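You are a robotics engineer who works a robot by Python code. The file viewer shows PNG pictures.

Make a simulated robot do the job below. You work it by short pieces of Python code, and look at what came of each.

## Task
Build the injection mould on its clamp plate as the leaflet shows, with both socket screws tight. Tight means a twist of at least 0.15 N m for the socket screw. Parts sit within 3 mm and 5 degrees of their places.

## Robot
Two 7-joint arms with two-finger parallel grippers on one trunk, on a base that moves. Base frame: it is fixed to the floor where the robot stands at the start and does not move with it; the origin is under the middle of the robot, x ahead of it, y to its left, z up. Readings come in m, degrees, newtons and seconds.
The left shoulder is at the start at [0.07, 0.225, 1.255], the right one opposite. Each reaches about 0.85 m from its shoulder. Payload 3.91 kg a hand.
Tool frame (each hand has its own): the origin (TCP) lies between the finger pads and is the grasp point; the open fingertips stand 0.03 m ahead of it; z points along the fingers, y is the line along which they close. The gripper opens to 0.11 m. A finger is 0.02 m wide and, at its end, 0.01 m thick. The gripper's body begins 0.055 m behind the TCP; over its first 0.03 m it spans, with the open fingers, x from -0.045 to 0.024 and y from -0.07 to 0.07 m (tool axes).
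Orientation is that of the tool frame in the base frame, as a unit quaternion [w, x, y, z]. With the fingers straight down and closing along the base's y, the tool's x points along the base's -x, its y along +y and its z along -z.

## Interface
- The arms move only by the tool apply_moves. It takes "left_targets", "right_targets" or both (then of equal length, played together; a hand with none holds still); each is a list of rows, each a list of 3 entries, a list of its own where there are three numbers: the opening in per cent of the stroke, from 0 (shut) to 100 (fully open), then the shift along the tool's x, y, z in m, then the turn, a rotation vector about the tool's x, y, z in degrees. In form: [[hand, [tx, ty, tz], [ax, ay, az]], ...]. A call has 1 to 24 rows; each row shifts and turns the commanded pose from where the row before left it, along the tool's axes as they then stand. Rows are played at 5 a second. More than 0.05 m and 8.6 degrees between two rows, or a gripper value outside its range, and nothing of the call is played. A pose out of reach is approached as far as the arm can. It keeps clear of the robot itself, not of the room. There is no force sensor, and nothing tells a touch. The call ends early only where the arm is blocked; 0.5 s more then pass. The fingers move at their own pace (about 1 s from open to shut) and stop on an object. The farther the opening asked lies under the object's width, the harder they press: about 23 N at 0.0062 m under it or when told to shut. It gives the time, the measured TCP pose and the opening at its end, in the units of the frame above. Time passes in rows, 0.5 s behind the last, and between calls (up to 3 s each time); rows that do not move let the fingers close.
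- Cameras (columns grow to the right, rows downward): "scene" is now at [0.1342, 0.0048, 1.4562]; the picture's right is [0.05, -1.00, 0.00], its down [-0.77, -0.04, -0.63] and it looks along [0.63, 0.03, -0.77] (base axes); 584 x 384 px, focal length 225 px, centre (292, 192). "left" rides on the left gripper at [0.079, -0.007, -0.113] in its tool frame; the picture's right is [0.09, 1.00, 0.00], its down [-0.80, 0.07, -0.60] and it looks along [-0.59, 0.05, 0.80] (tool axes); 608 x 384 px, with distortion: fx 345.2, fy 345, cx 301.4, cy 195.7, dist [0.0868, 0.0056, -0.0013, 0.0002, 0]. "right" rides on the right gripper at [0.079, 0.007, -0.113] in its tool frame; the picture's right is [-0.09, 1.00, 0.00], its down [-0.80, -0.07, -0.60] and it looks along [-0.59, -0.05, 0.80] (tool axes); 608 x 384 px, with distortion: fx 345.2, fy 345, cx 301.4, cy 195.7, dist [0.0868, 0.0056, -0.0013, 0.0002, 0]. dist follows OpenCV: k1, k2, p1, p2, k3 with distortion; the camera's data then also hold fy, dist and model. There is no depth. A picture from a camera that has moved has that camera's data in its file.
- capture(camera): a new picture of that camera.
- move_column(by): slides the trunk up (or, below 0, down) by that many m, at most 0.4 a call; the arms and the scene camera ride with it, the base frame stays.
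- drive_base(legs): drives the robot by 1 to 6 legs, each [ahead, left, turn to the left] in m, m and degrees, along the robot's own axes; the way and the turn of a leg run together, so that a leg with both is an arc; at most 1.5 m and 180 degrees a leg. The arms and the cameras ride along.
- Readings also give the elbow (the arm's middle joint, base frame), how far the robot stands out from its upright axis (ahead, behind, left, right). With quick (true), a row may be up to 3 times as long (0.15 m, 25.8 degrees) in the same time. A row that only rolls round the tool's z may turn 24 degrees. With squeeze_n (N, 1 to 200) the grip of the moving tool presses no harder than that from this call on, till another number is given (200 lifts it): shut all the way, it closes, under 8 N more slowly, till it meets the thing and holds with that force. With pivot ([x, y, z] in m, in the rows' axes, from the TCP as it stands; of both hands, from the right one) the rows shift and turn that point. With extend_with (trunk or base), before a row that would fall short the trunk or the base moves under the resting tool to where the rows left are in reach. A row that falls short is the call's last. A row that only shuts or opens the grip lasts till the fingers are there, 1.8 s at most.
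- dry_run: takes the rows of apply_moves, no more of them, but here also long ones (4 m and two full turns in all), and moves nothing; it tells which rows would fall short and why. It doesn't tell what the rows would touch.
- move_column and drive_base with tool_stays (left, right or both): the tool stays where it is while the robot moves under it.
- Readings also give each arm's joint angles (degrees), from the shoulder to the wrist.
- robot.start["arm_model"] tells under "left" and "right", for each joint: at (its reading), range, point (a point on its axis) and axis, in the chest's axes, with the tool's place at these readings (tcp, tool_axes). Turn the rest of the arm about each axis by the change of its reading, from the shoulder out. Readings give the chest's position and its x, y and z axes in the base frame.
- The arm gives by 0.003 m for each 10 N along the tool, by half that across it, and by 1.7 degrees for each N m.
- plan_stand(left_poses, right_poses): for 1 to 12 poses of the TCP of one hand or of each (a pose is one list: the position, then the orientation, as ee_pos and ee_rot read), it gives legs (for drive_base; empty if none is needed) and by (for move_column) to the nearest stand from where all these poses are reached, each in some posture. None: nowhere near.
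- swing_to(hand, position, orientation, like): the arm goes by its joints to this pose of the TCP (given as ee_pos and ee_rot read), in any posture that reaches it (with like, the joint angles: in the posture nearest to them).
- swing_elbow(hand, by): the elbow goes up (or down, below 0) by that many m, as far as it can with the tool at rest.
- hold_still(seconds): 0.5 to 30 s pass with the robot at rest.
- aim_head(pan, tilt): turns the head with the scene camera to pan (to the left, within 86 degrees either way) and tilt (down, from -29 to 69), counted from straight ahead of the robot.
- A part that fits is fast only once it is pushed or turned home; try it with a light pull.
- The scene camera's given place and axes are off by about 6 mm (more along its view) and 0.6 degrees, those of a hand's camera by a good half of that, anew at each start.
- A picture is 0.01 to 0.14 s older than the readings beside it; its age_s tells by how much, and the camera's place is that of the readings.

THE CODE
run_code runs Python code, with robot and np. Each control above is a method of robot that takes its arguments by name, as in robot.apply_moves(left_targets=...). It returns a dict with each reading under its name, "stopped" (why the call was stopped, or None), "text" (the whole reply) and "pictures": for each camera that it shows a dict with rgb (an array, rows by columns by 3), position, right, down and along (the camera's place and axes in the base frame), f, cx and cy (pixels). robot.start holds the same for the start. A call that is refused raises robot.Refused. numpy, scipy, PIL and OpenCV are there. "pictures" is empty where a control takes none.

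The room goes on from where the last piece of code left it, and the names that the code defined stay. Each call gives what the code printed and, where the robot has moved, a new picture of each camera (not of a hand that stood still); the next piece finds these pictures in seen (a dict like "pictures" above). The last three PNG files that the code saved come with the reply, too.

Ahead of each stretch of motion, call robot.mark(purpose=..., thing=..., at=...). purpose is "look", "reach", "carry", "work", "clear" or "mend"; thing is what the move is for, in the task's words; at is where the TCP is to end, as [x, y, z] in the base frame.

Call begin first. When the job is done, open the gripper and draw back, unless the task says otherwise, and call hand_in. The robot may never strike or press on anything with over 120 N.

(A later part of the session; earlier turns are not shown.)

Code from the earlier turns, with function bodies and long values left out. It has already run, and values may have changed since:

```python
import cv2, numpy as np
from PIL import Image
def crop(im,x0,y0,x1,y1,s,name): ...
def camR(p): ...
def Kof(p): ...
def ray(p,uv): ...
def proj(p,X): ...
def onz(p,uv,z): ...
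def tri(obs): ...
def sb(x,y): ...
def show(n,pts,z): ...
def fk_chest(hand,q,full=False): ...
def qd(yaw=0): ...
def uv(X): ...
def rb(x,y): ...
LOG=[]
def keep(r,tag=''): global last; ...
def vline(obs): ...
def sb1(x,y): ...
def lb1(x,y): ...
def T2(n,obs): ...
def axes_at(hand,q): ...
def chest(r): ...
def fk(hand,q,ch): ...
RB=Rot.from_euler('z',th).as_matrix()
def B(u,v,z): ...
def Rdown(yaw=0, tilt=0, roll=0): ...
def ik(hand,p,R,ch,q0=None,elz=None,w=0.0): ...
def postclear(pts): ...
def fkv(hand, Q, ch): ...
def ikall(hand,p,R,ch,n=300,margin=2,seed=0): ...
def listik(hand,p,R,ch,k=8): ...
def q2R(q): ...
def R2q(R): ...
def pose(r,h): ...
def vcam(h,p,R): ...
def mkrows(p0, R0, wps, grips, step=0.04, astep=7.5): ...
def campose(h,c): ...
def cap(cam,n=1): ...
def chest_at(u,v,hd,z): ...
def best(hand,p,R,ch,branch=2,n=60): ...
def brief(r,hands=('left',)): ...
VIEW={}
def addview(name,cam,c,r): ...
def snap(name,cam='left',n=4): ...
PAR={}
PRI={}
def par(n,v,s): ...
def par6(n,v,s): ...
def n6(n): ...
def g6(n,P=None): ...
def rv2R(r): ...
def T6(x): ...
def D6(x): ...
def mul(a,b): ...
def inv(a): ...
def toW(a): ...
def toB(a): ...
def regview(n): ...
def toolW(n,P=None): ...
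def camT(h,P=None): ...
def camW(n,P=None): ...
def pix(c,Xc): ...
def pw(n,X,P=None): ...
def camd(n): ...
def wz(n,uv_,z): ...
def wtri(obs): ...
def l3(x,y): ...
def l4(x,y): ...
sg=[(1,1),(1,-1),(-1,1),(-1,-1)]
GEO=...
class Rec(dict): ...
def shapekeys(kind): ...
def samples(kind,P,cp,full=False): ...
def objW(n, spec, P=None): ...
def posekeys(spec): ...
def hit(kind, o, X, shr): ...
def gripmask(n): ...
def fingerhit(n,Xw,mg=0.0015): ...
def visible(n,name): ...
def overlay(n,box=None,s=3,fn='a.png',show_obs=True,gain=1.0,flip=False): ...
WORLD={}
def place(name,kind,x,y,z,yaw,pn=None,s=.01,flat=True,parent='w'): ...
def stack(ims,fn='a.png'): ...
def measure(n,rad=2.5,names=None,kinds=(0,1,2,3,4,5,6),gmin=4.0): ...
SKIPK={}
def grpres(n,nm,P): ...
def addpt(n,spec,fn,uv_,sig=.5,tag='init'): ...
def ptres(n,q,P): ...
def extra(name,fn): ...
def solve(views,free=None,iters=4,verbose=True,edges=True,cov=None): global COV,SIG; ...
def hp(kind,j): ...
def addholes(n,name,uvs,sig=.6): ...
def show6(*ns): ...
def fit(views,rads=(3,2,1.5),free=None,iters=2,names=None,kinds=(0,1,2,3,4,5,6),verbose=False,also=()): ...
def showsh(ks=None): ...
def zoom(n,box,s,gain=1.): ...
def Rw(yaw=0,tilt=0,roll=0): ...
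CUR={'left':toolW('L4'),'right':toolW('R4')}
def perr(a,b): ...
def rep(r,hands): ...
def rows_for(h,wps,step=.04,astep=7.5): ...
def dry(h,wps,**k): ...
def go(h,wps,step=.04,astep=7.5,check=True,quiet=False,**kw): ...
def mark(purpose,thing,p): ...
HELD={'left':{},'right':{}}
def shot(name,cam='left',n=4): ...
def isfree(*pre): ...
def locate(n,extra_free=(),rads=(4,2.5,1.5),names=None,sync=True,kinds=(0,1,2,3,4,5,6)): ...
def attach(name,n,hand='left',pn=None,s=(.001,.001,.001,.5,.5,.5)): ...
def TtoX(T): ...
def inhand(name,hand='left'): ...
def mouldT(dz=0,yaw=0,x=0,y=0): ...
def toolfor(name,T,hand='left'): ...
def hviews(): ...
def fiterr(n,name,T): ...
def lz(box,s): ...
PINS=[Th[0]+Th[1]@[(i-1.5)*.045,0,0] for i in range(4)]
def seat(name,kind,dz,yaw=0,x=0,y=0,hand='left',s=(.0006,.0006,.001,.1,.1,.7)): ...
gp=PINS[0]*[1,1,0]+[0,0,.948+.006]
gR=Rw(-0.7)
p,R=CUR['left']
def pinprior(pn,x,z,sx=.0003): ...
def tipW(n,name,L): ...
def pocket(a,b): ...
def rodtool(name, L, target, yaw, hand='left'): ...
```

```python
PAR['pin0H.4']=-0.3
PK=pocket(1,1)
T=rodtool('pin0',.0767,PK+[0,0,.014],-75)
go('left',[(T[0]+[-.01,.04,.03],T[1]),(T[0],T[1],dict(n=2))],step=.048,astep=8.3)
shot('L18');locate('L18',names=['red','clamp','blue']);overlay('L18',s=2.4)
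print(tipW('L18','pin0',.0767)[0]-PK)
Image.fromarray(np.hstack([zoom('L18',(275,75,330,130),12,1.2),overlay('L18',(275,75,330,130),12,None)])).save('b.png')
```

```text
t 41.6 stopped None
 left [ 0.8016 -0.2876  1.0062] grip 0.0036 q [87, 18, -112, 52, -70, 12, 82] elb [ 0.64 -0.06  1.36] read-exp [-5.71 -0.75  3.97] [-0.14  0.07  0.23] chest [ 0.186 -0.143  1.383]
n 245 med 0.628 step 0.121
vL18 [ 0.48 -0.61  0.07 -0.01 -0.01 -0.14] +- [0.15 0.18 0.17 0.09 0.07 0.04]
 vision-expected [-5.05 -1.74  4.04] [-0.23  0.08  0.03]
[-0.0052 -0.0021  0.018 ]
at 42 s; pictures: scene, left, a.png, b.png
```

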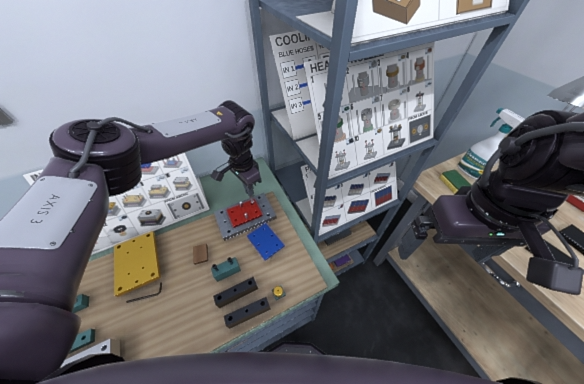

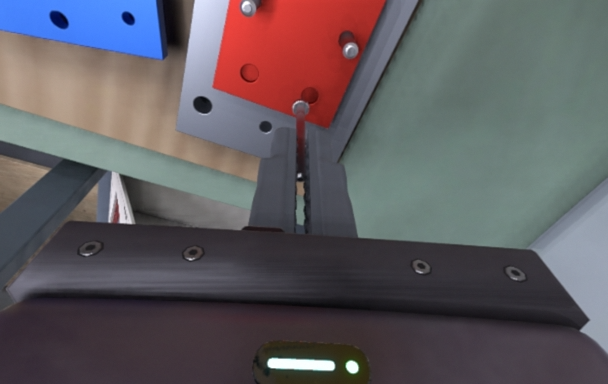

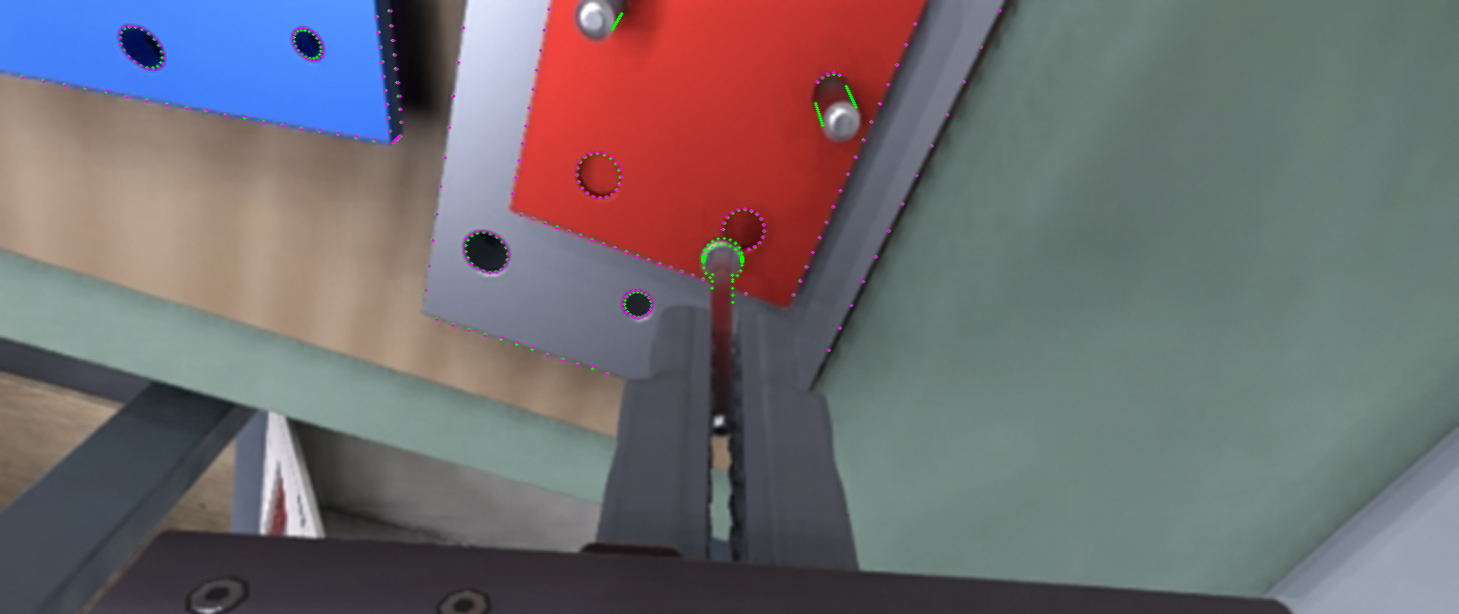

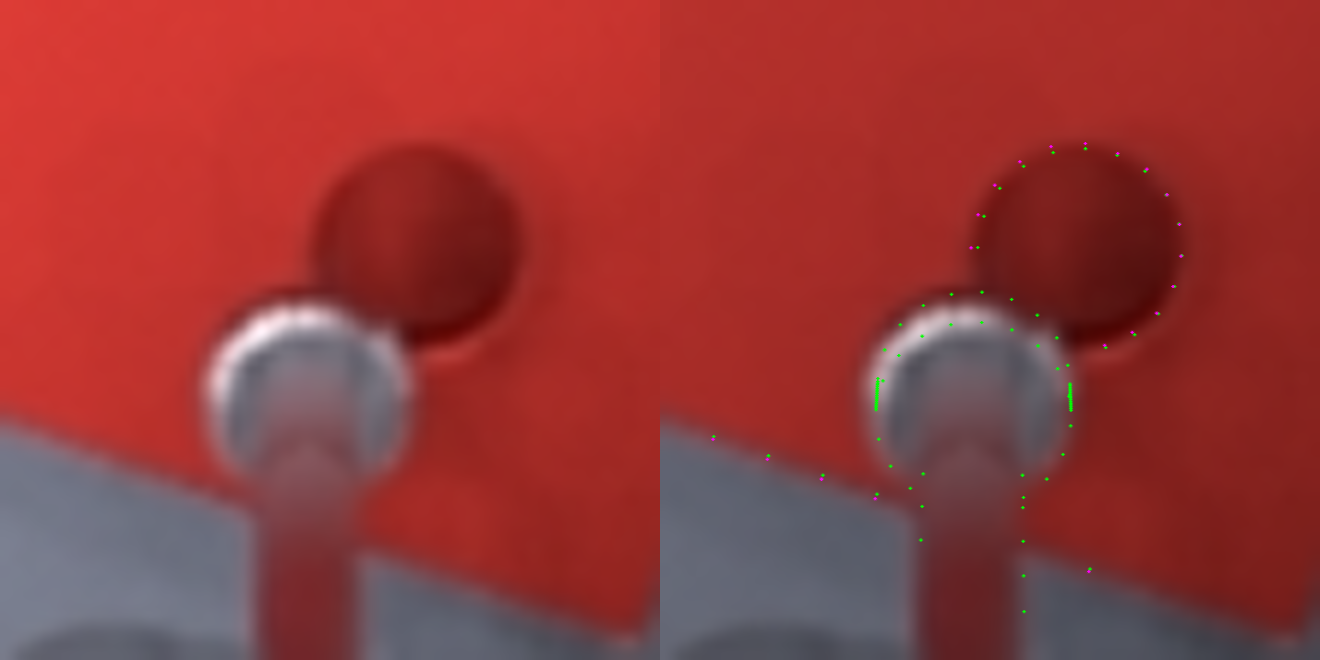

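```python
for tag,r in LOG[5:]:
    c_,Rc=chest(r);T=toW(pose(r,'left'));F=toW(fk('left',r['left_joint angles'],(c_,Rc))[:2])
    print('%5.1f'%r['time'],uv(c_)[0].round(4),np.round(TtoX((np.zeros(3),RB.T@Rc))[3:],2),r['robot x, y, heading'],r['trunk travel left (down, up)'],*perr(F,T))
```

```text
16.5 [ 0.1854 -0.1418  1.3851] [  0.09   0.19 -29.92] [0.1654, -0.1573, -35.8] [-0.88, 0.06] [-3.04  0.54  0.67] [ 0.07 -0.11  0.06]
 17.9 [ 0.1843 -0.1407  1.387 ] [  0.08   0.16 -29.91] [0.1653, -0.1573, -35.8] [-0.88, 0.06] [-2.2   2.28  1.94] [-0.02 -0.28  0.15]
 18.9 [ 0.1847 -0.1412  1.3857] [  0.08   0.18 -29.91] [0.1653, -0.1573, -35.8] [-0.88, 0.06] [-3.16  0.09  2.1 ] [-0.02 -0.1  -0.14]
 20.2 [ 0.1845 -0.1411  1.3857] [  0.08   0.16 -29.91] [0.1653, -0.1573, -35.8] [-0.88, 0.06] [-1.13  1.81  2.56] [-0.02 -0.26  0.02]
 23.2 [ 0.1852 -0.1422  1.3859] [  0.12   0.2  -29.91] [0.1653, -0.1573, -35.8] [-0.88, 0.06] [-2.4   1.7   2.66] [ 0.05 -0.23 -0.08]
 24.9 [ 0.1852 -0.1426  1.3859] [  0.13   0.2  -29.91] [0.1653, -0.1573, -35.8] [-0.88, 0.06] [-2.01  1.46  3.1 ] [-0.01 -0.25 -0.15]
 25.6 [ 0.1851 -0.1426  1.3859] [  0.14   0.2  -29.91] [0.1653, -0.1573, -35.8] [-0.88, 0.06] [-2.45  1.92  1.76] [ 0.05 -0.15 -0.01]
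 26.6 [ 0.1853 -0.1427  1.3858] [  0.14   0.2  -29.91] [0.1653, -0.1573, -35.8] [-0.88, 0.06] [-2.22  1.42  2.17] [ 0.09 -0.1  -0.04]
 27.7 [ 0.1851 -0.1425  1.3859] [  0.14   0.2  -29.91] [0.1653, -0.1573, -35.8] [-0.88, 0.06] [-3.44  1.75  1.12] [ 0.04 -0.15 -0.04]
 29.0 [ 0.183  -0.1429  1.3863] [  0.11   0.11 -29.9 ] [0.1653, -0.1573, -35.8] [-0.88, 0.06] [-2.53 -0.64  1.91] [-0.04 -0.19 -0.06]
 31.3 [ 0.1851 -0.1441  1.3868] [  0.16   0.19 -29.92] [0.1653, -0.1573, -35.8] [-0.88, 0.06] [-2.87  0.87  2.06] [-0.11 -0.13 -0.05]
 34.8 [ 0.1829 -0.1402  1.3841] [ -0.01   0.13 -29.91] [0.1653, -0.1573, -35.8] [-0.88, 0.06] [-1.81 -0.47  2.64] [ 0.04 -0.08  0.14]
 36.5 [ 0.1825 -0.1402  1.3841] [ -0.01   0.11 -29.91] [0.1653, -0.1573, -35.8] [-0.88, 0.06] [-3.26 -0.22  2.  ] [ 0.12 -0.11  0.05]
 37.7 [ 0.1831 -0.1393  1.3841] [ -0.01   0.11 -29.91] [0.1653, -0.1573, -35.8] [-0.88, 0.06] [-2.33  0.36  1.4 ] [-0.03 -0.13  0.02]
 41.6 [ 0.1855 -0.1433  1.3831] [  0.15   0.19 -29.91] [0.1653, -0.1573, -35.8] [-0.88, 0.06] [-1.54  0.97  1.34] [-0.13 -0.16 -0.13]
at 42 s; pictures: none, as the robot has not moved
```

```python
par('pL',.0774,0);par('phH',.003,0);par('phR',.005,.0002)
GEO['pin']=lambda P:[('cyl',0,0,P['pR'],-P['pL']+P['phH']+.003,-.0015,0),('cyl',0,0,P['phR'],-P['pL']+P['phH']-.0005,-P['pL']+P['phH'],1)]
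SKIPK['pin']=(6,)
for n in VIEW:
    for k in [k for k in VIEW[n]['obs'] if k.startswith('pin')]: VIEW[n]['obs'].pop(k)
PAR['pin0H.4']=-.7
locate('L18',('pin0H','phR','redM'),names=['red','clamp','blue','pin0'],rads=(1.5,1.2));showsh(['phR'])
def force(r=None):
    r=r or last;c_,Rc=chest(r);return uv(c_)[0].round(4)
PK=pocket(1,1)
T=rodtool('pin0',.0774,PK+[0,0,.004],-75)
go('left',[(T[0]+[0,0,.005],T[1],dict(n=2)),(T[0],T[1],dict(n=2))])
shot('L19');locate('L19',('pin0H',),names=['red','clamp','blue','pin0'],rads=(3,1.5,1.2))
print('tip-target',(tipW('L19','pin0',.0774)[0]-PK)*1e3,tipW('L19','pin0',.0774)[1])
Image.fromarray(np.hstack([zoom('L19',(275,75,330,130),12,1.2),overlay('L19',(275,75,330,130),12,None)])).save('b.png')
```

```text
n 306 med 0.414 step 0.07
vL18 [ 0.42 -0.71 -0.    0.   -0.05 -0.06] +- [0.19 0.23 0.19 0.09 0.08 0.05]
pin0H [ 1.36 -0.   -7.09  0.08 -0.46  0.  ] +- [0.29 0.14 0.2  0.12 0.27 0.  ]
redM [  0.36   0.27  12.38   0.     0.02 180.2 ] +- [0.17 0.11 0.37 0.1  0.1  0.13]
 vision-expected [-5.11 -1.84  3.96] [-0.21  0.05  0.1 ]
{'phR': 5.09}
t 42.7 stopped None
 left [ 0.8084 -0.2863  0.9949] grip 0.0036 q [86, 16, -113, 48, -69, 13, 80] elb [ 0.64 -0.07  1.36] read-exp [1.11 0.48 1.58] [ 0.06 -0.11 -0.34] chest [ 0.185 -0.143  1.383]
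n 289 med 0.488 step 0.064
vL19 [-0.18 -0.43 -0.08  0.03 -0.06 -0.04] +- [0.13 0.16 0.17 0.09 0.07 0.04]
pin0H [ 1.36  0.01 -7.09  0.07 -0.46  0.  ] +- [0.29 0.14 0.2  0.11 0.26 0.  ]
 vision-expected [0.75 0.03 1.15] [ 0.07 -0.11 -0.42]
tip-target [0.8879 0.1323 5.1474] [-0.0016 -0.0011  1.    ]
at 43 s; pictures: scene, left, b.png
```

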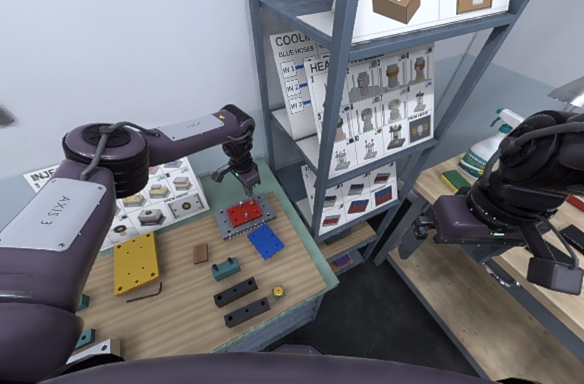

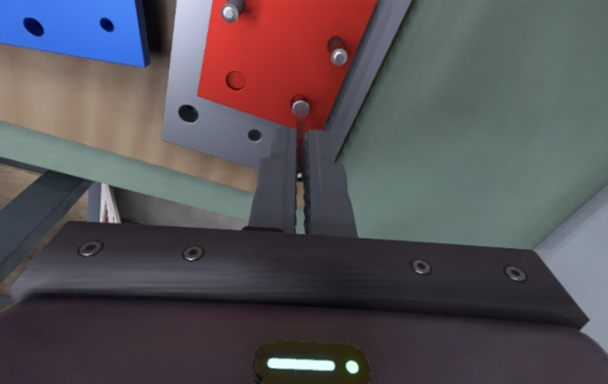

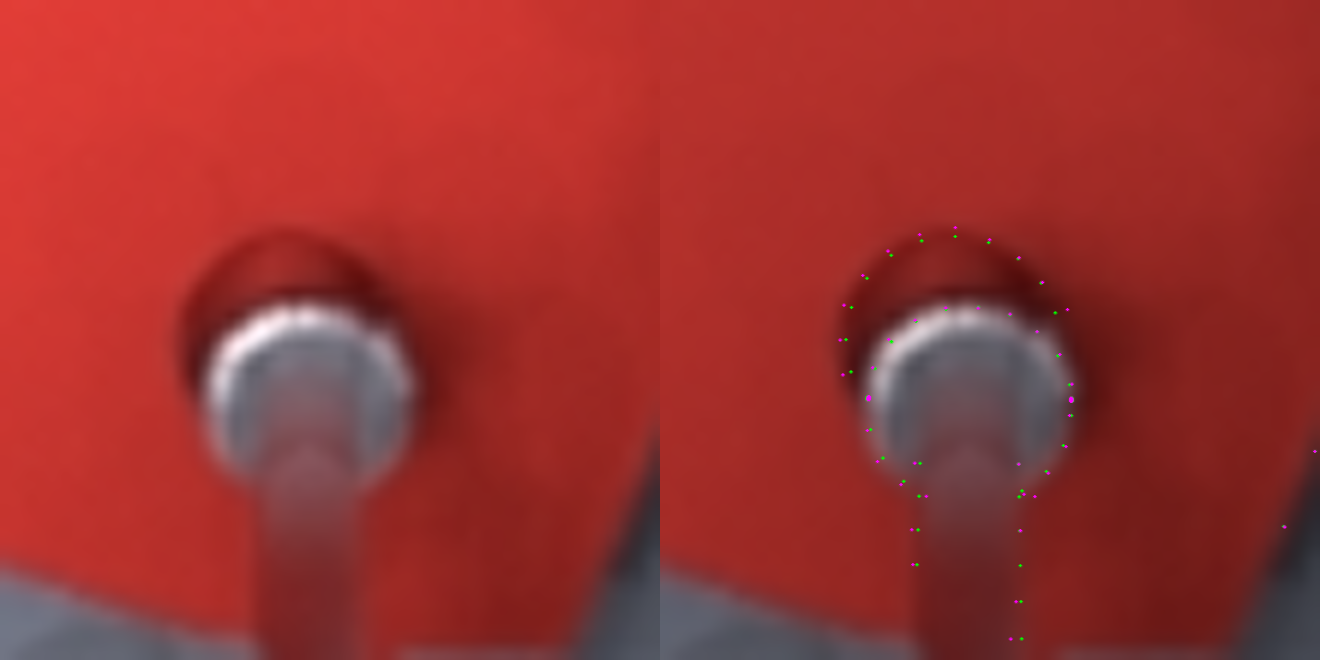

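```python
def nudge(d,n=2,h='left',g=None,rot=None,**k):
    p,R=CUR[h];o=dict(n=n)
    if g is not None:o['g']=g
    return go(h,[(p+np.array(d),R if rot is None else rv2R(np.radians(rot))@R,o)],**k)
e=tipW('L19','pin0',.0774)[0]-PK;p,R=CUR['left']
go('left',[(p+[-e[0],-e[1],-.003],R,dict(n=2)),(p+[-e[0],-e[1],-e[2]-.004],R,dict(n=3))]);print(force())
shot('L20');locate('L20',('pin0H',),names=['red','clamp','blue','pin0'],rads=(3,1.5,1.2))
print('tip-target',(tipW('L20','pin0',.0774)[0]-PK)*1e3,tipW('L20','pin0',.0774)[1])
Image.fromarray(np.hstack([zoom('L20',(275,75,330,130),12,1.2),overlay('L20',(275,75,330,130),12,None)])).save('b.png')
```

```text
t 43.8 stopped None
 left [ 0.808  -0.2871  0.9846] grip 0.0036 q [85, 15, -113, 47, -68, 13, 79] elb [ 0.64 -0.07  1.35] read-exp [ 0.82 -0.17 -0.72] [-0.01 -0.    0.08] chest [ 0.185 -0.143  1.383]
[ 0.1854 -0.1433  1.3831]
n 236 med 0.554 step 0.016
vL20 [-0.73 -0.12  0.19  0.02  0.    0.03] +- [0.12 0.15 0.17 0.08 0.07 0.04]
pin0H [ 1.33 -0.01 -7.1  -0.03 -0.02  0.  ] +- [0.3  0.14 0.2  0.2  0.98 0.  ]
 vision-expected [ 0.62 -0.26 -0.5 ] [0.04 0.07 0.03]
tip-target [ 0.2032  0.3771 -4.4988] [ 0.0033 -0.0089  1.    ]
at 44 s; pictures: scene, left, b.png
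```

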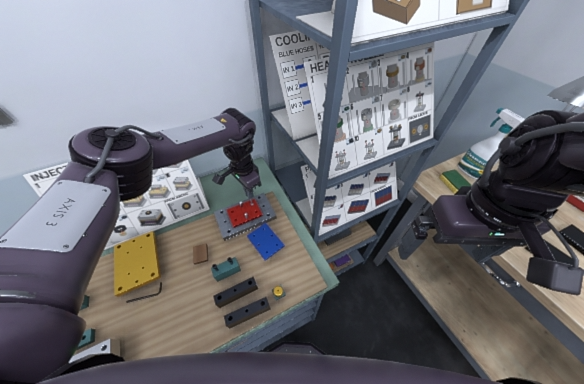

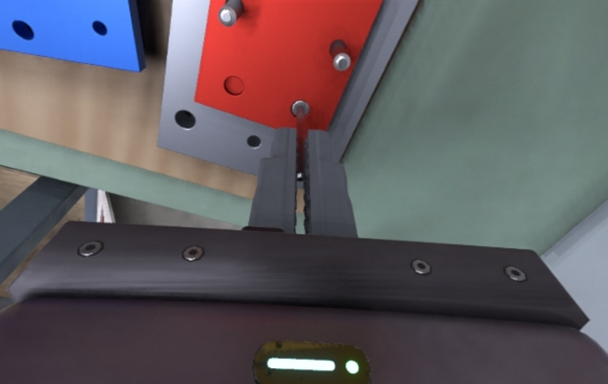

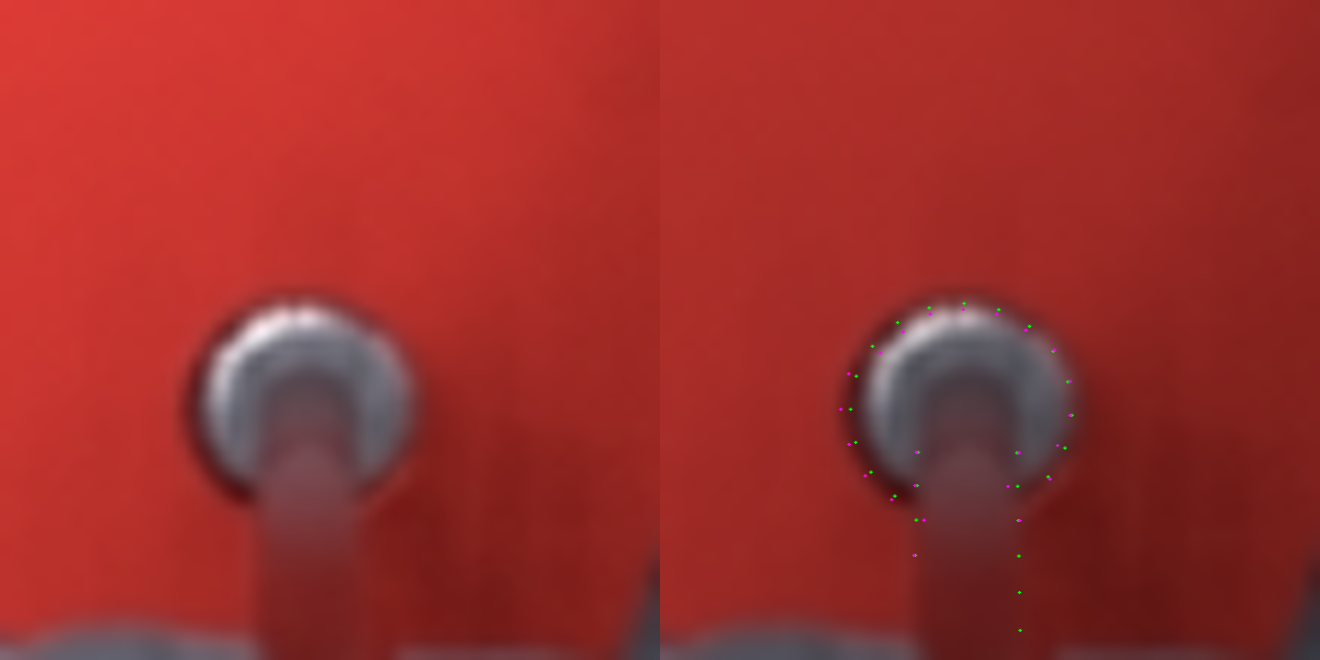

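```python
nudge([0,0,-.0015],n=2);print(force())
shot('L21');locate('L21',names=['red','clamp','blue'],rads=(2,1.5,1.2))
PAR['pin0H.4']=-.46
print('tip-target',(tipW('L21','pin0',.0774)[0]-PK)*1e3)
Image.fromarray(np.hstack([zoom('L20',(275,90,330,195),8,1.2),zoom('L21',(275,90,330,195),8,1.2)])).save('b.png')
```

```text
t 44.4 stopped None
 left [ 0.8079 -0.2869  0.9842] grip 0.0036 q [85, 16, -113, 47, -68, 12, 80] elb [ 0.64 -0.07  1.35] read-exp [0.09 0.27 0.87] [-0.12 -0.17  0.04] chest [ 0.185 -0.143  1.383]
[ 0.185  -0.1432  1.3832]
n 230 med 0.571 step 0.021
vL21 [-0.23  0.03  0.68  0.03 -0.   -0.01] +- [0.12 0.15 0.17 0.08 0.07 0.04]
 vision-expected [-0.02  0.12  1.09] [-0.09 -0.17  0.06]
tip-target [ 0.58   -0.2187 -4.9116]
at 44 s; pictures: scene, b.png
```

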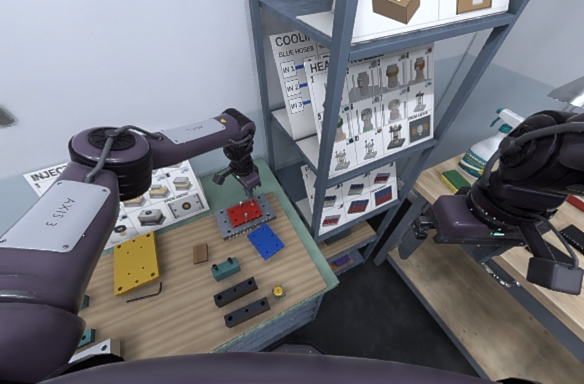

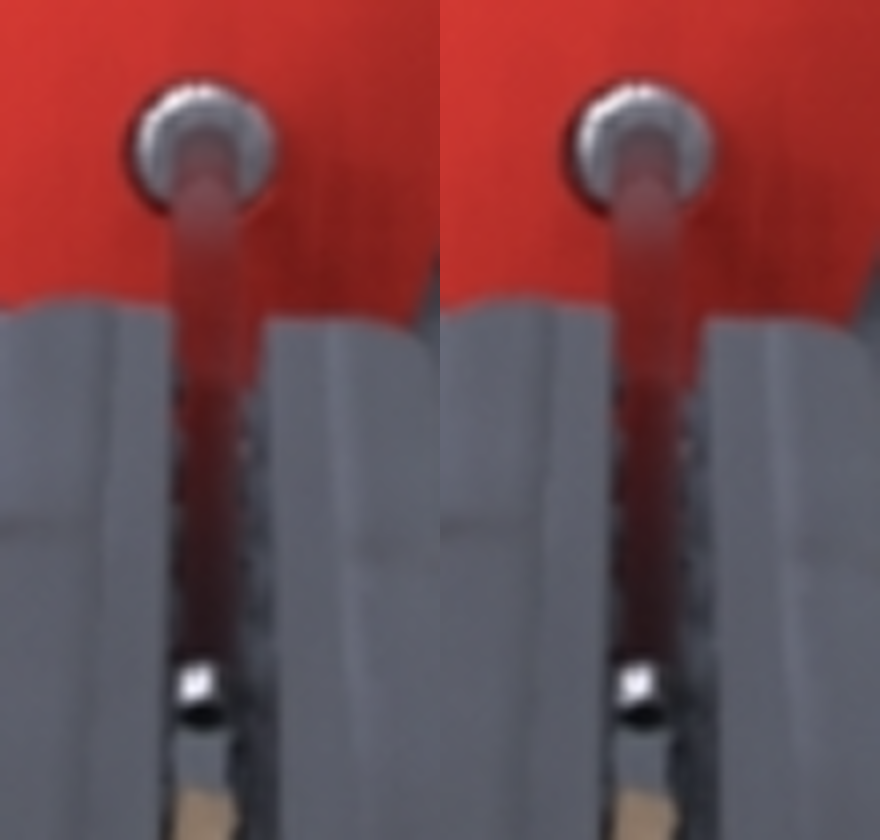

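```python
def release_pin(i,a,b,nxt=None):
    p,R=CUR['left'];mark('clear','ejector pin',p+[0,0,.045])
    go('left',[(p,R,dict(g=22,n=2)),(p+[0,0,.045],R,dict(n=2))],quiet=True)
    HELD['left'].pop('pin%d'%i);pn='pin%dM'%i;par6(pn,[a*.038,b*.02,.0724,0,0,0],[.001,.001,.0005,.4,.4,0]);WORLD['pin%d'%i]=('pin',pn,WORLD['red'])
NV=[21]
def nv(cam='left'):
    NV[0]+=1;n=('L%d' if cam=='left' else 'R%d' if cam=='right' else 'S%d')%NV[0];shot(n,cam);return n
LEFTREF=['hold','Hold','cav','yel']
def pick_pin(i):
    gp=PINS[i]*[1,1,0]+[0,0,.948+.006];gR=Rw(-0.7);p,R=CUR['left']
    mark('reach','ejector pin',gp)
    go('left',[(gp+[0,-.03,.075],gR),(gp+[0,0,.036],gR)],step=.048,astep=8.3)
    n=nv();locate(n,names=LEFTREF)
    go('left',[(gp+[.0007,.0005,0],gR,dict(n=3)),(gp+[.0007,.0005,0],gR,dict(g=0))])
    n=nv();locate(n,names=LEFTREF);nm='pin%d'%i
    attach(nm,n);x=g6(nm+'H');print('inhand',x[:3]*1e3);pinprior(nm+'H',x[0],x[2]);return n
release_pin(0,1,1)
n=nv();locate(n,names=['red','clamp','blue']);overlay(n,(180,0,420,200),5,'a.png')
```

```text
n 270 med 0.545 step 0.059
vL22 [-0.31 -0.19  0.25 -0.06  0.01  0.07] +- [0.18 0.2  0.18 0.08 0.07 0.04]
 vision-expected [-1.56  0.22 -0.41] [0.12 0.32 0.02]
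at 46 s; pictures: scene, left, a.png
```

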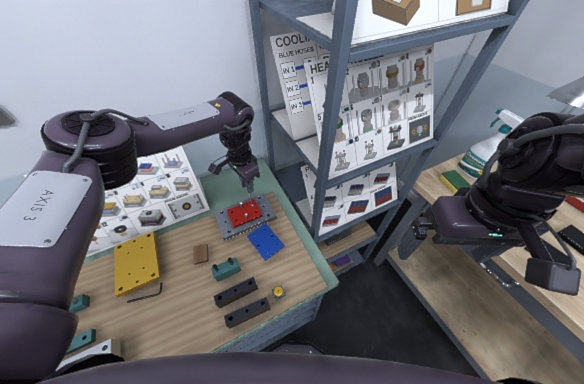

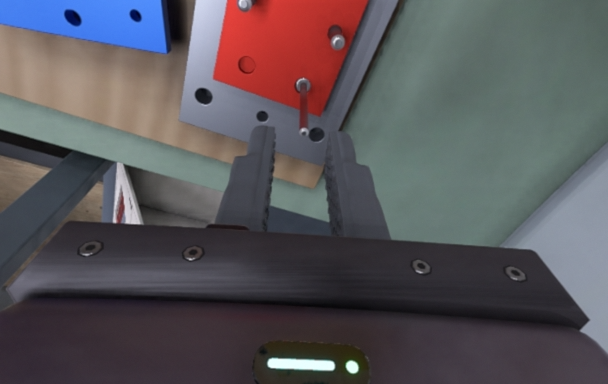

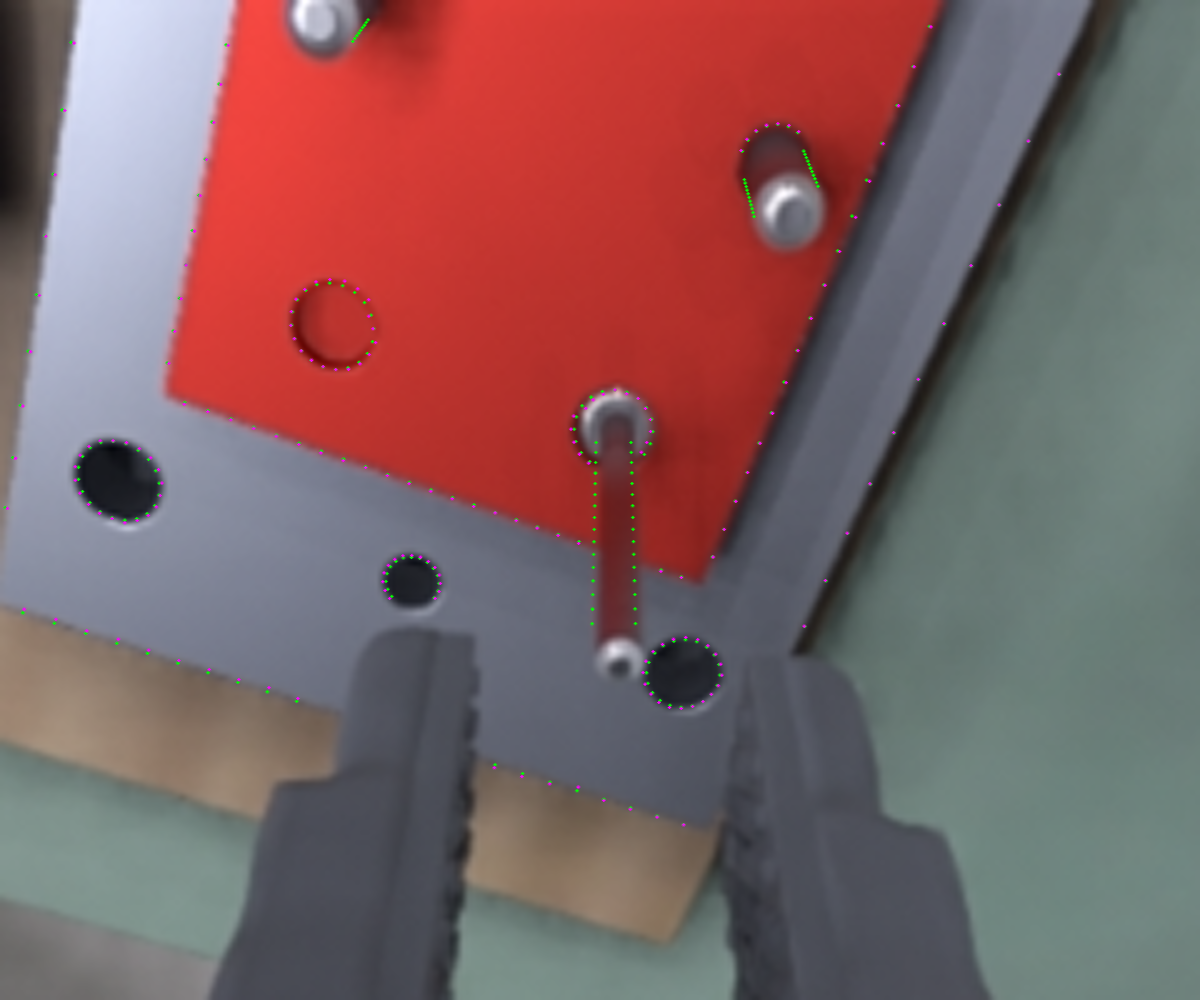

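```python
MREF=['red','clamp','blue']
def showtip(n,nm,L,PK,box=(275,75,330,130),fn='b.png'):
    t,a=tipW(n,nm,L);print('tip-target',((t-PK)*1e3).round(2),'axis',a.round(4),'chest',force())
    Image.fromarray(np.hstack([zoom(n,box,10,1.2),overlay(n,box,10,None)])).save(fn);return t-PK
def carry_pin(i,a,b,yaw=-75):
    nm='pin%d'%i;PK=pocket(a,b);p,R=CUR['left'];T=rodtool(nm,.0774,PK+[0,0,.016],yaw)
    mark('carry','ejector pin',T[0]-[0,0,.021])
    T=(T[0]+[.003,.001,-.002],T[1])
    go('left',[(p+[0,0,.022],R,dict(n=2)),(p+[0,-.005,.06],R),(T[0]+[-.008,.03,.035],T[1]),(T[0],T[1],dict(n=2))],step=.048,astep=8.3)
    n=nv();locate(n,(nm+'H',),names=MREF+[nm],rads=(3,2,1.2));e=showtip(n,nm,.0774,PK,fn='a.png')
    T=rodtool(nm,.0774,PK+[0,0,.004],yaw)
    go('left',[(T[0]+[0,0,.005],T[1],dict(n=2)),(T[0],T[1],dict(n=2))])
    n=nv();locate(n,(nm+'H',),names=MREF+[nm],rads=(3,1.5,1.2));return showtip(n,nm,.0774,PK)
pick_pin(1)
e=carry_pin(1,1,-1)
```

```text
t 50.2 stopped None
 left [0.6205 0.3014 0.9858] grip 0.0238 q [86, 121, -114, 99, -62, -2, 96] elb [0.37 0.32 1.38] read-exp [ 1.53 -1.75 -4.2 ] [ 0.    0.   -0.05] chest [ 0.183 -0.14   1.385]
n 340 med 0.154 step 0.0
vL23 [-0.28 -0.34  0.25 -0.03 -0.04  0.01] +- [0.08 0.1  0.11 0.04 0.06 0.02]
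 vision-expected [ 1.46 -1.95 -3.49] [-0.16 -0.02  0.01]
t 51.9 stopped None
 left [0.6209 0.3062 0.9539] grip 0.0042 q [87, 118, -122, 95, -55, -2, 96] elb [0.38 0.32 1.38] read-exp [ 1.23  2.62 -0.1 ] [ 0.01 -0.23 -0.05] chest [ 0.183 -0.141  1.385]
n 244 med 0.195 step 0.215
vL24 [-0.29 -1.73  0.59 -0.14  0.11 -0.15] +- [0.06 0.09 0.12 0.06 0.06 0.03]
 vision-expected [-0.25  0.83  0.09] [-0.18 -0.05 -0.2 ]
inhand [-0.4326 -1.32   -6.0958]
t 56.5 stopped None
 left [ 0.7705 -0.2837  1.    ] grip 0.0038 q [87, 22, -111, 63, -69, 7, 88] elb [ 0.65 -0.04  1.36] read-exp [-0.2   3.68 -2.31] [ 0.12 -0.22  0.23] chest [ 0.185 -0.143  1.388]
n 325 med 0.385 step 0.045
vL25 [ 0.2   0.28  0.48  0.02  0.06 -0.04] +- [0.13 0.16 0.14 0.09 0.06 0.04]
pin1H [-0.4   0.02 -6.07  0.08 -0.47  0.  ] +- [0.29 0.14 0.2  0.11 0.26 0.  ]
 vision-expected [ 1.05  3.33 -2.27] [ 0.16 -0.07  0.28]
tip-target [ 4.44  3.95 11.75] axis [-0.0048  0.0048  1.    ] chest [ 0.1847 -0.143   1.3876]
t 57.8 stopped None
 left [ 0.7674 -0.2877  0.9945] grip 0.0038 q [86, 20, -111, 61, -69, 7, 87] elb [ 0.65 -0.04  1.36] read-exp [-0.29  0.66  2.21] [ 0.02  0.05 -0.09] chest [ 0.185 -0.143  1.388]
n 329 med 0.447 step 0.099
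vL26 [ 1.21 -0.42  0.17 -0.03  0.09 -0.14] +- [0.13 0.16 0.13 0.09 0.06 0.04]
pin1H [-0.4   0.02 -6.07  0.08 -0.45  0.  ] +- [0.29 0.14 0.2  0.11 0.26 0.  ]
 vision-expected [1.1  0.05 2.52] [-0.04  0.15 -0.22]
tip-target [0.88 0.02 6.52] axis [0.0028 0.0004 1.    ] chest [ 0.1846 -0.1431  1.3876]
at 58 s; pictures: scene, left, a.png, b.png
```

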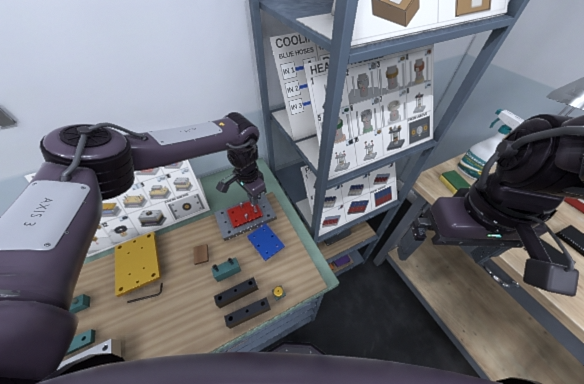

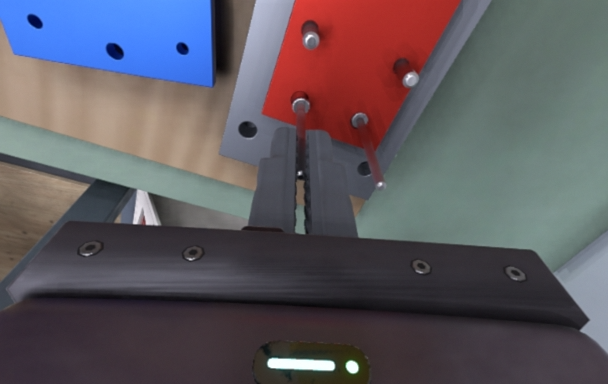

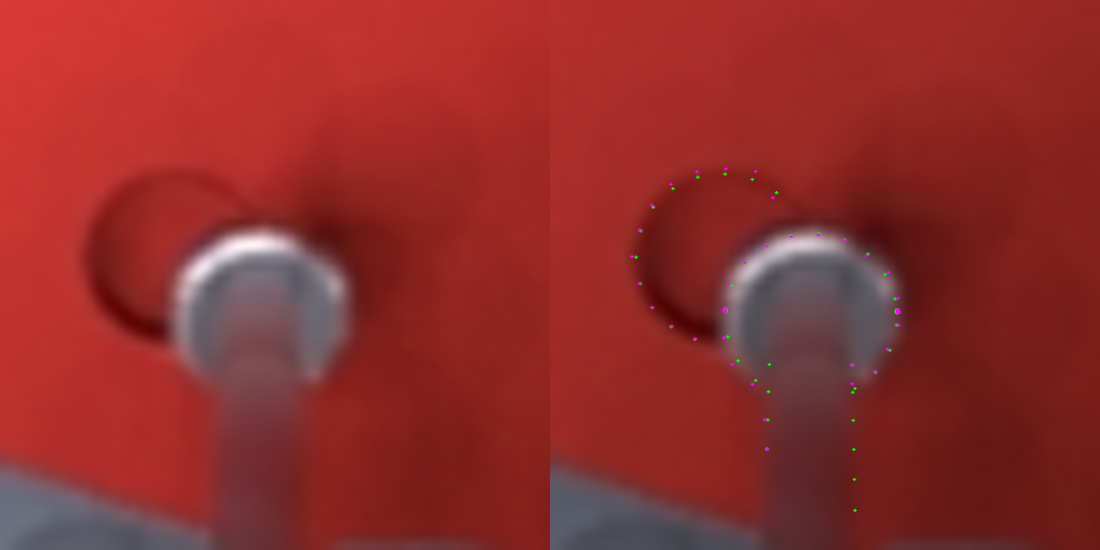

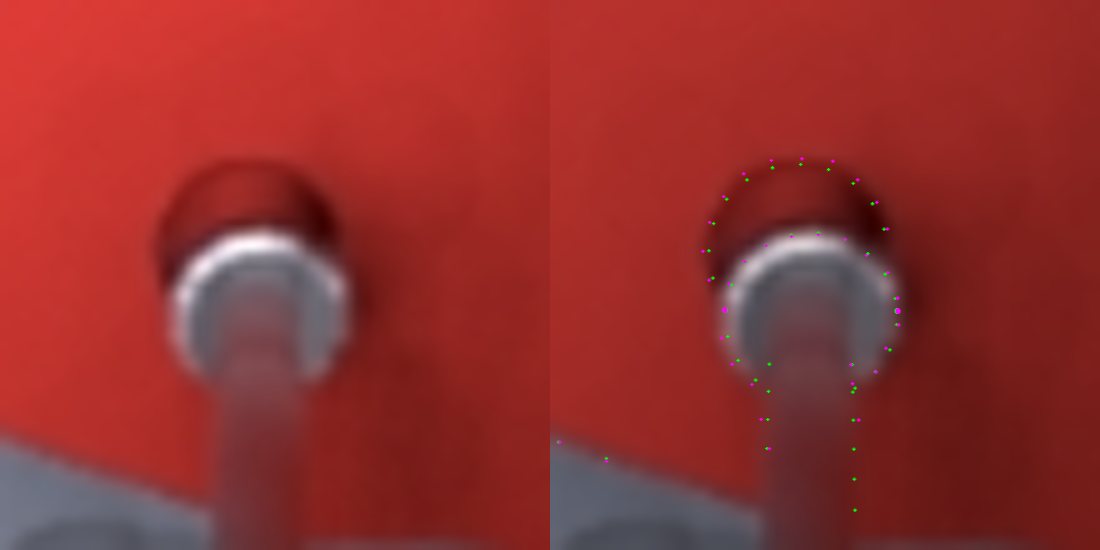

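```python
def insert_pin(i,a,b,e):
    nm='pin%d'%i;PK=pocket(a,b);p,R=CUR['left']
    go('left',[(p+[-e[0],-e[1],-e[2]+.002],R,dict(n=2)),(p+[-e[0],-e[1],-e[2]-.006],R,dict(n=3))])
    n=nv();locate(n,names=MREF,rads=(3,1.5,1.2));e=showtip(n,nm,.0774,PK)
    Image.fromarray(np.hstack([zoom('L%d'%(NV[0]-1),(275,90,330,195),6,1.2),zoom(n,(275,90,330,195),6,1.2)])).save('c.png');return e
e=insert_pin(1,1,-1,e)
```

```text
t 59.1 stopped None
 left [ 0.7678 -0.2887  0.9831] grip 0.0038 q [85, 20, -111, 60, -68, 7, 87] elb [ 0.64 -0.05  1.35] read-exp [-0.12 -0.34  0.81] [-0.07 -0.3   0.29] chest [ 0.184 -0.144  1.387]
n 274 med 0.53 step 0.036
vL27 [ 0.23 -0.23 -0.52  0.01  0.05 -0.08] +- [0.11 0.14 0.12 0.08 0.06 0.03]
 vision-expected [ 0.51 -0.93  1.03] [-0.05 -0.18  0.2 ]
tip-target [ 0.77 -1.01 -4.97] axis [-0.0004  0.0014  1.    ] chest [ 0.1836 -0.1436  1.3874]
at 59 s; pictures: scene, left, b.png, c.png
```

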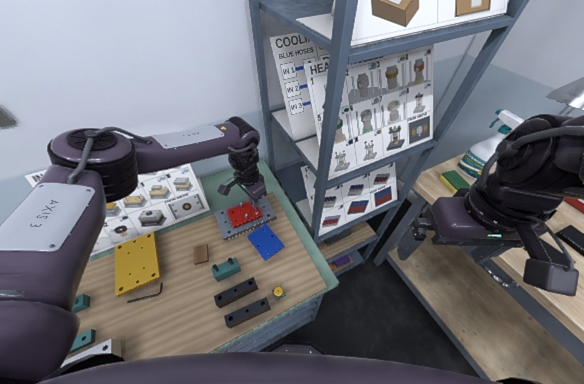

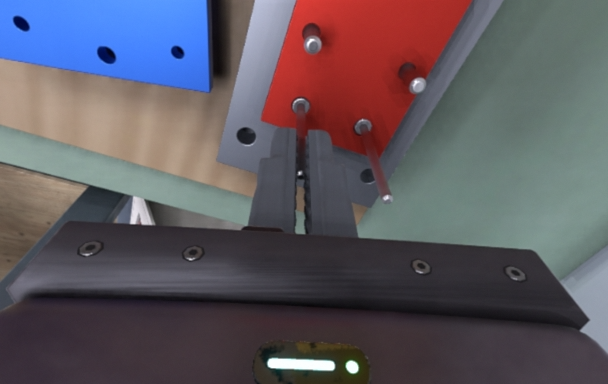

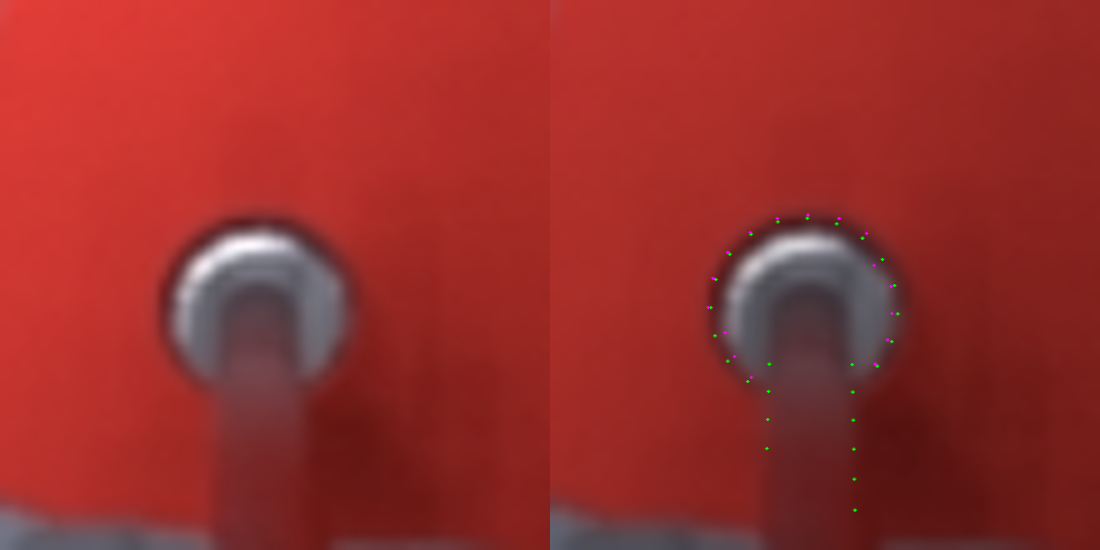

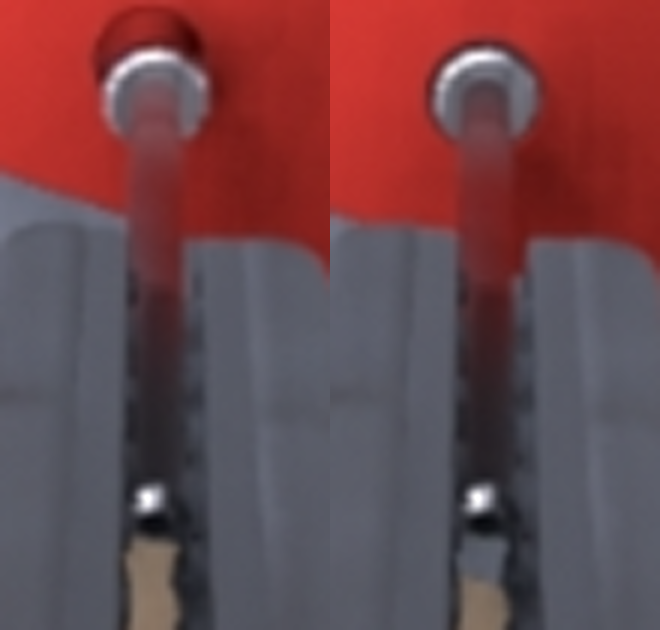

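```python
def repose(name,s=(.002,.002,.0002,.03,.03,1.0)):
    sp=WORLD[name];pn='%s_%d'%(name,NV[0]);par6(pn,g6(sp[1]),s);WORLD[name]=(sp[0],pn,sp[2]);return pn
def holes4(name,z):
    Th=T6(g6(WORLD[name][1]));return [(Th[0]+Th[1]@[(i-1.5)*.045,0,0])*[1,1,0]+[0,0,z] for i in range(4)]
def pick_pin(i):
    pn=repose('hold')
    gp=holes4('hold',.954)[i];gR=Rw(-0.7)
    for k in range(4):
        if 'pin%d'%k in WORLD and WORLD['pin%d'%k][2]=='w' and k!=i: WORLD.pop('pin%d'%k)
    mark('reach','ejector pin',gp)
    go('left',[(gp+[0,-.03,.078],gR),(gp+[0,0,.036],gR)],step=.048,astep=8.3)
    n=nv();locate(n,(pn,),names=LEFTREF);show6('hold0');gp=holes4('hold',.954)[i]
    go('left',[(gp+[0,0,.003],gR,dict(n=3))])
    n=nv();locate(n,names=LEFTREF)
    go('left',[(gp,gR,dict(n=1)),(gp,gR,dict(g=0))])
    nm='pin%d'%i;par6(nm+'0',[gp[0],gp[1],.948,0,0,0],[.0005]*3+[0]*3);WORLD[nm]=('pin',nm+'0','w')
    n=nv();locate(n,names=LEFTREF)
    attach(nm,n);x=g6(nm+'H');print('inhand',x[:3]*1e3);pinprior(nm+'H',x[0],x[2]);return n
release_pin(1,1,-1)
pick_pin(2)
e=carry_pin(2,-1,1)
```

```text
t 65.3 stopped None
 left [0.6218 0.3519 0.9877] grip 0.0237 q [86, 120, -115, 90, -62, 2, 89] elb [0.37 0.32 1.39] read-exp [ 2.32  3.76 -2.3 ] [-0.01  0.11  0.06] chest [ 0.183 -0.14   1.384]
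n 209 med 0.145 step 0.016
vL28 [ 0.36 -0.91 -0.03  0.03  0.01 -0.03] +- [0.13 0.21 0.25 0.06 0.08 0.05]
hold_27 [619.15 325.15 888.55   0.    -0.    89.3 ] +- [0.12 0.22 0.19 0.03 0.03 0.08]
 vision-expected [ 3.2   2.48 -1.98] [-0.04  0.13  0.05]
hold0 [619.24 325.63 888.61   0.    -0.    89.33] +- [0. 0. 0. 0. 0. 0.]
t 67.0 stopped None
 left [0.616  0.3466 0.9581] grip 0.0237 q [88, 119, -121, 89, -57, 2, 90] elb [0.38 0.32 1.38] read-exp [-3.38 -1.09  1.1 ] [-0.01  0.23 -0.05] chest [ 0.183 -0.14   1.384]
n 140 med 0.152 step 0.014
vL29 [-0.83 -0.59 -0.03  0.05 -0.03  0.03] +- [0.08 0.09 0.28 0.06 0.08 0.04]
 vision-expected [-4.15 -1.74  1.75] [0.02 0.13 0.04]
t 67.9 stopped None
 left [0.6187 0.3484 0.9536] grip 0.0040 q [88, 118, -123, 88, -55, 2, 90] elb [0.38 0.32 1.38] read-exp [-0.76  0.79 -0.4 ] [ 0.12 -0.22  0.06] chest [ 0.183 -0.139  1.384]
n 137 med 0.197 step 0.012
vL30 [-0.46 -0.77  0.43  0.01 -0.04  0.  ] +- [0.09 0.11 0.3  0.07 0.08 0.04]
 vision-expected [ 0.07  1.16 -0.27] [ 0.13 -0.25  0.01]
inhand [-0.081  -1.1733 -5.7235]
t 72.5 stopped None
 left [ 0.8094 -0.2117  1.0016] grip 0.0039 q [87, 32, -109, 65, -70, 6, 79] elb [0.65 0.01 1.36] read-exp [-1.49 -0.58 -0.31] [ 0.    0.   -0.02] chest [ 0.185 -0.143  1.385]
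n 498 med 0.365 step 0.013
vL31 [-0.21  0.32 -0.23  0.03 -0.11 -0.04] +- [0.13 0.11 0.16 0.06 0.06 0.03]
pin2H [-0.08  0.03 -5.7   0.07 -0.14  0.  ] +- [0.29 0.14 0.2  0.11 0.26 0.  ]
 vision-expected [-1.51 -0.87 -0.35] [-0.03 -0.13 -0.01]
tip-target [ 1.84 -0.08 13.67] axis [-0.004   0.0027  1.    ] chest [ 0.1845 -0.1426  1.3848]
t 73.6 stopped None
 left [ 0.8083 -0.2137  0.992 ] grip 0.0039 q [86, 32, -109, 64, -69, 6, 79] elb [0.65 0.01 1.36] read-exp [ 0.42 -1.59  0.11] [-0.12 -0.1  -0.02] chest [ 0.185 -0.142  1.385]
n 484 med 0.326 step 0.016
vL32 [ 0.42 -0.05 -0.17  0.06 -0.1   0.  ] +- [0.12 0.1  0.16 0.06 0.06 0.03]
pin2H [-0.08  0.01 -5.71  0.06 -0.14  0.  ] +- [0.29 0.14 0.2  0.11 0.26 0.  ]
 vision-expected [ 0.96 -1.55  0.19] [-0.05 -0.13 -0.03]
tip-target [ 1.13 -1.63  4.19] axis [-0.0021  0.0009  1.    ] chest [ 0.1846 -0.1425  1.3848]
at 74 s; pictures: scene, left, a.png, b.png
```

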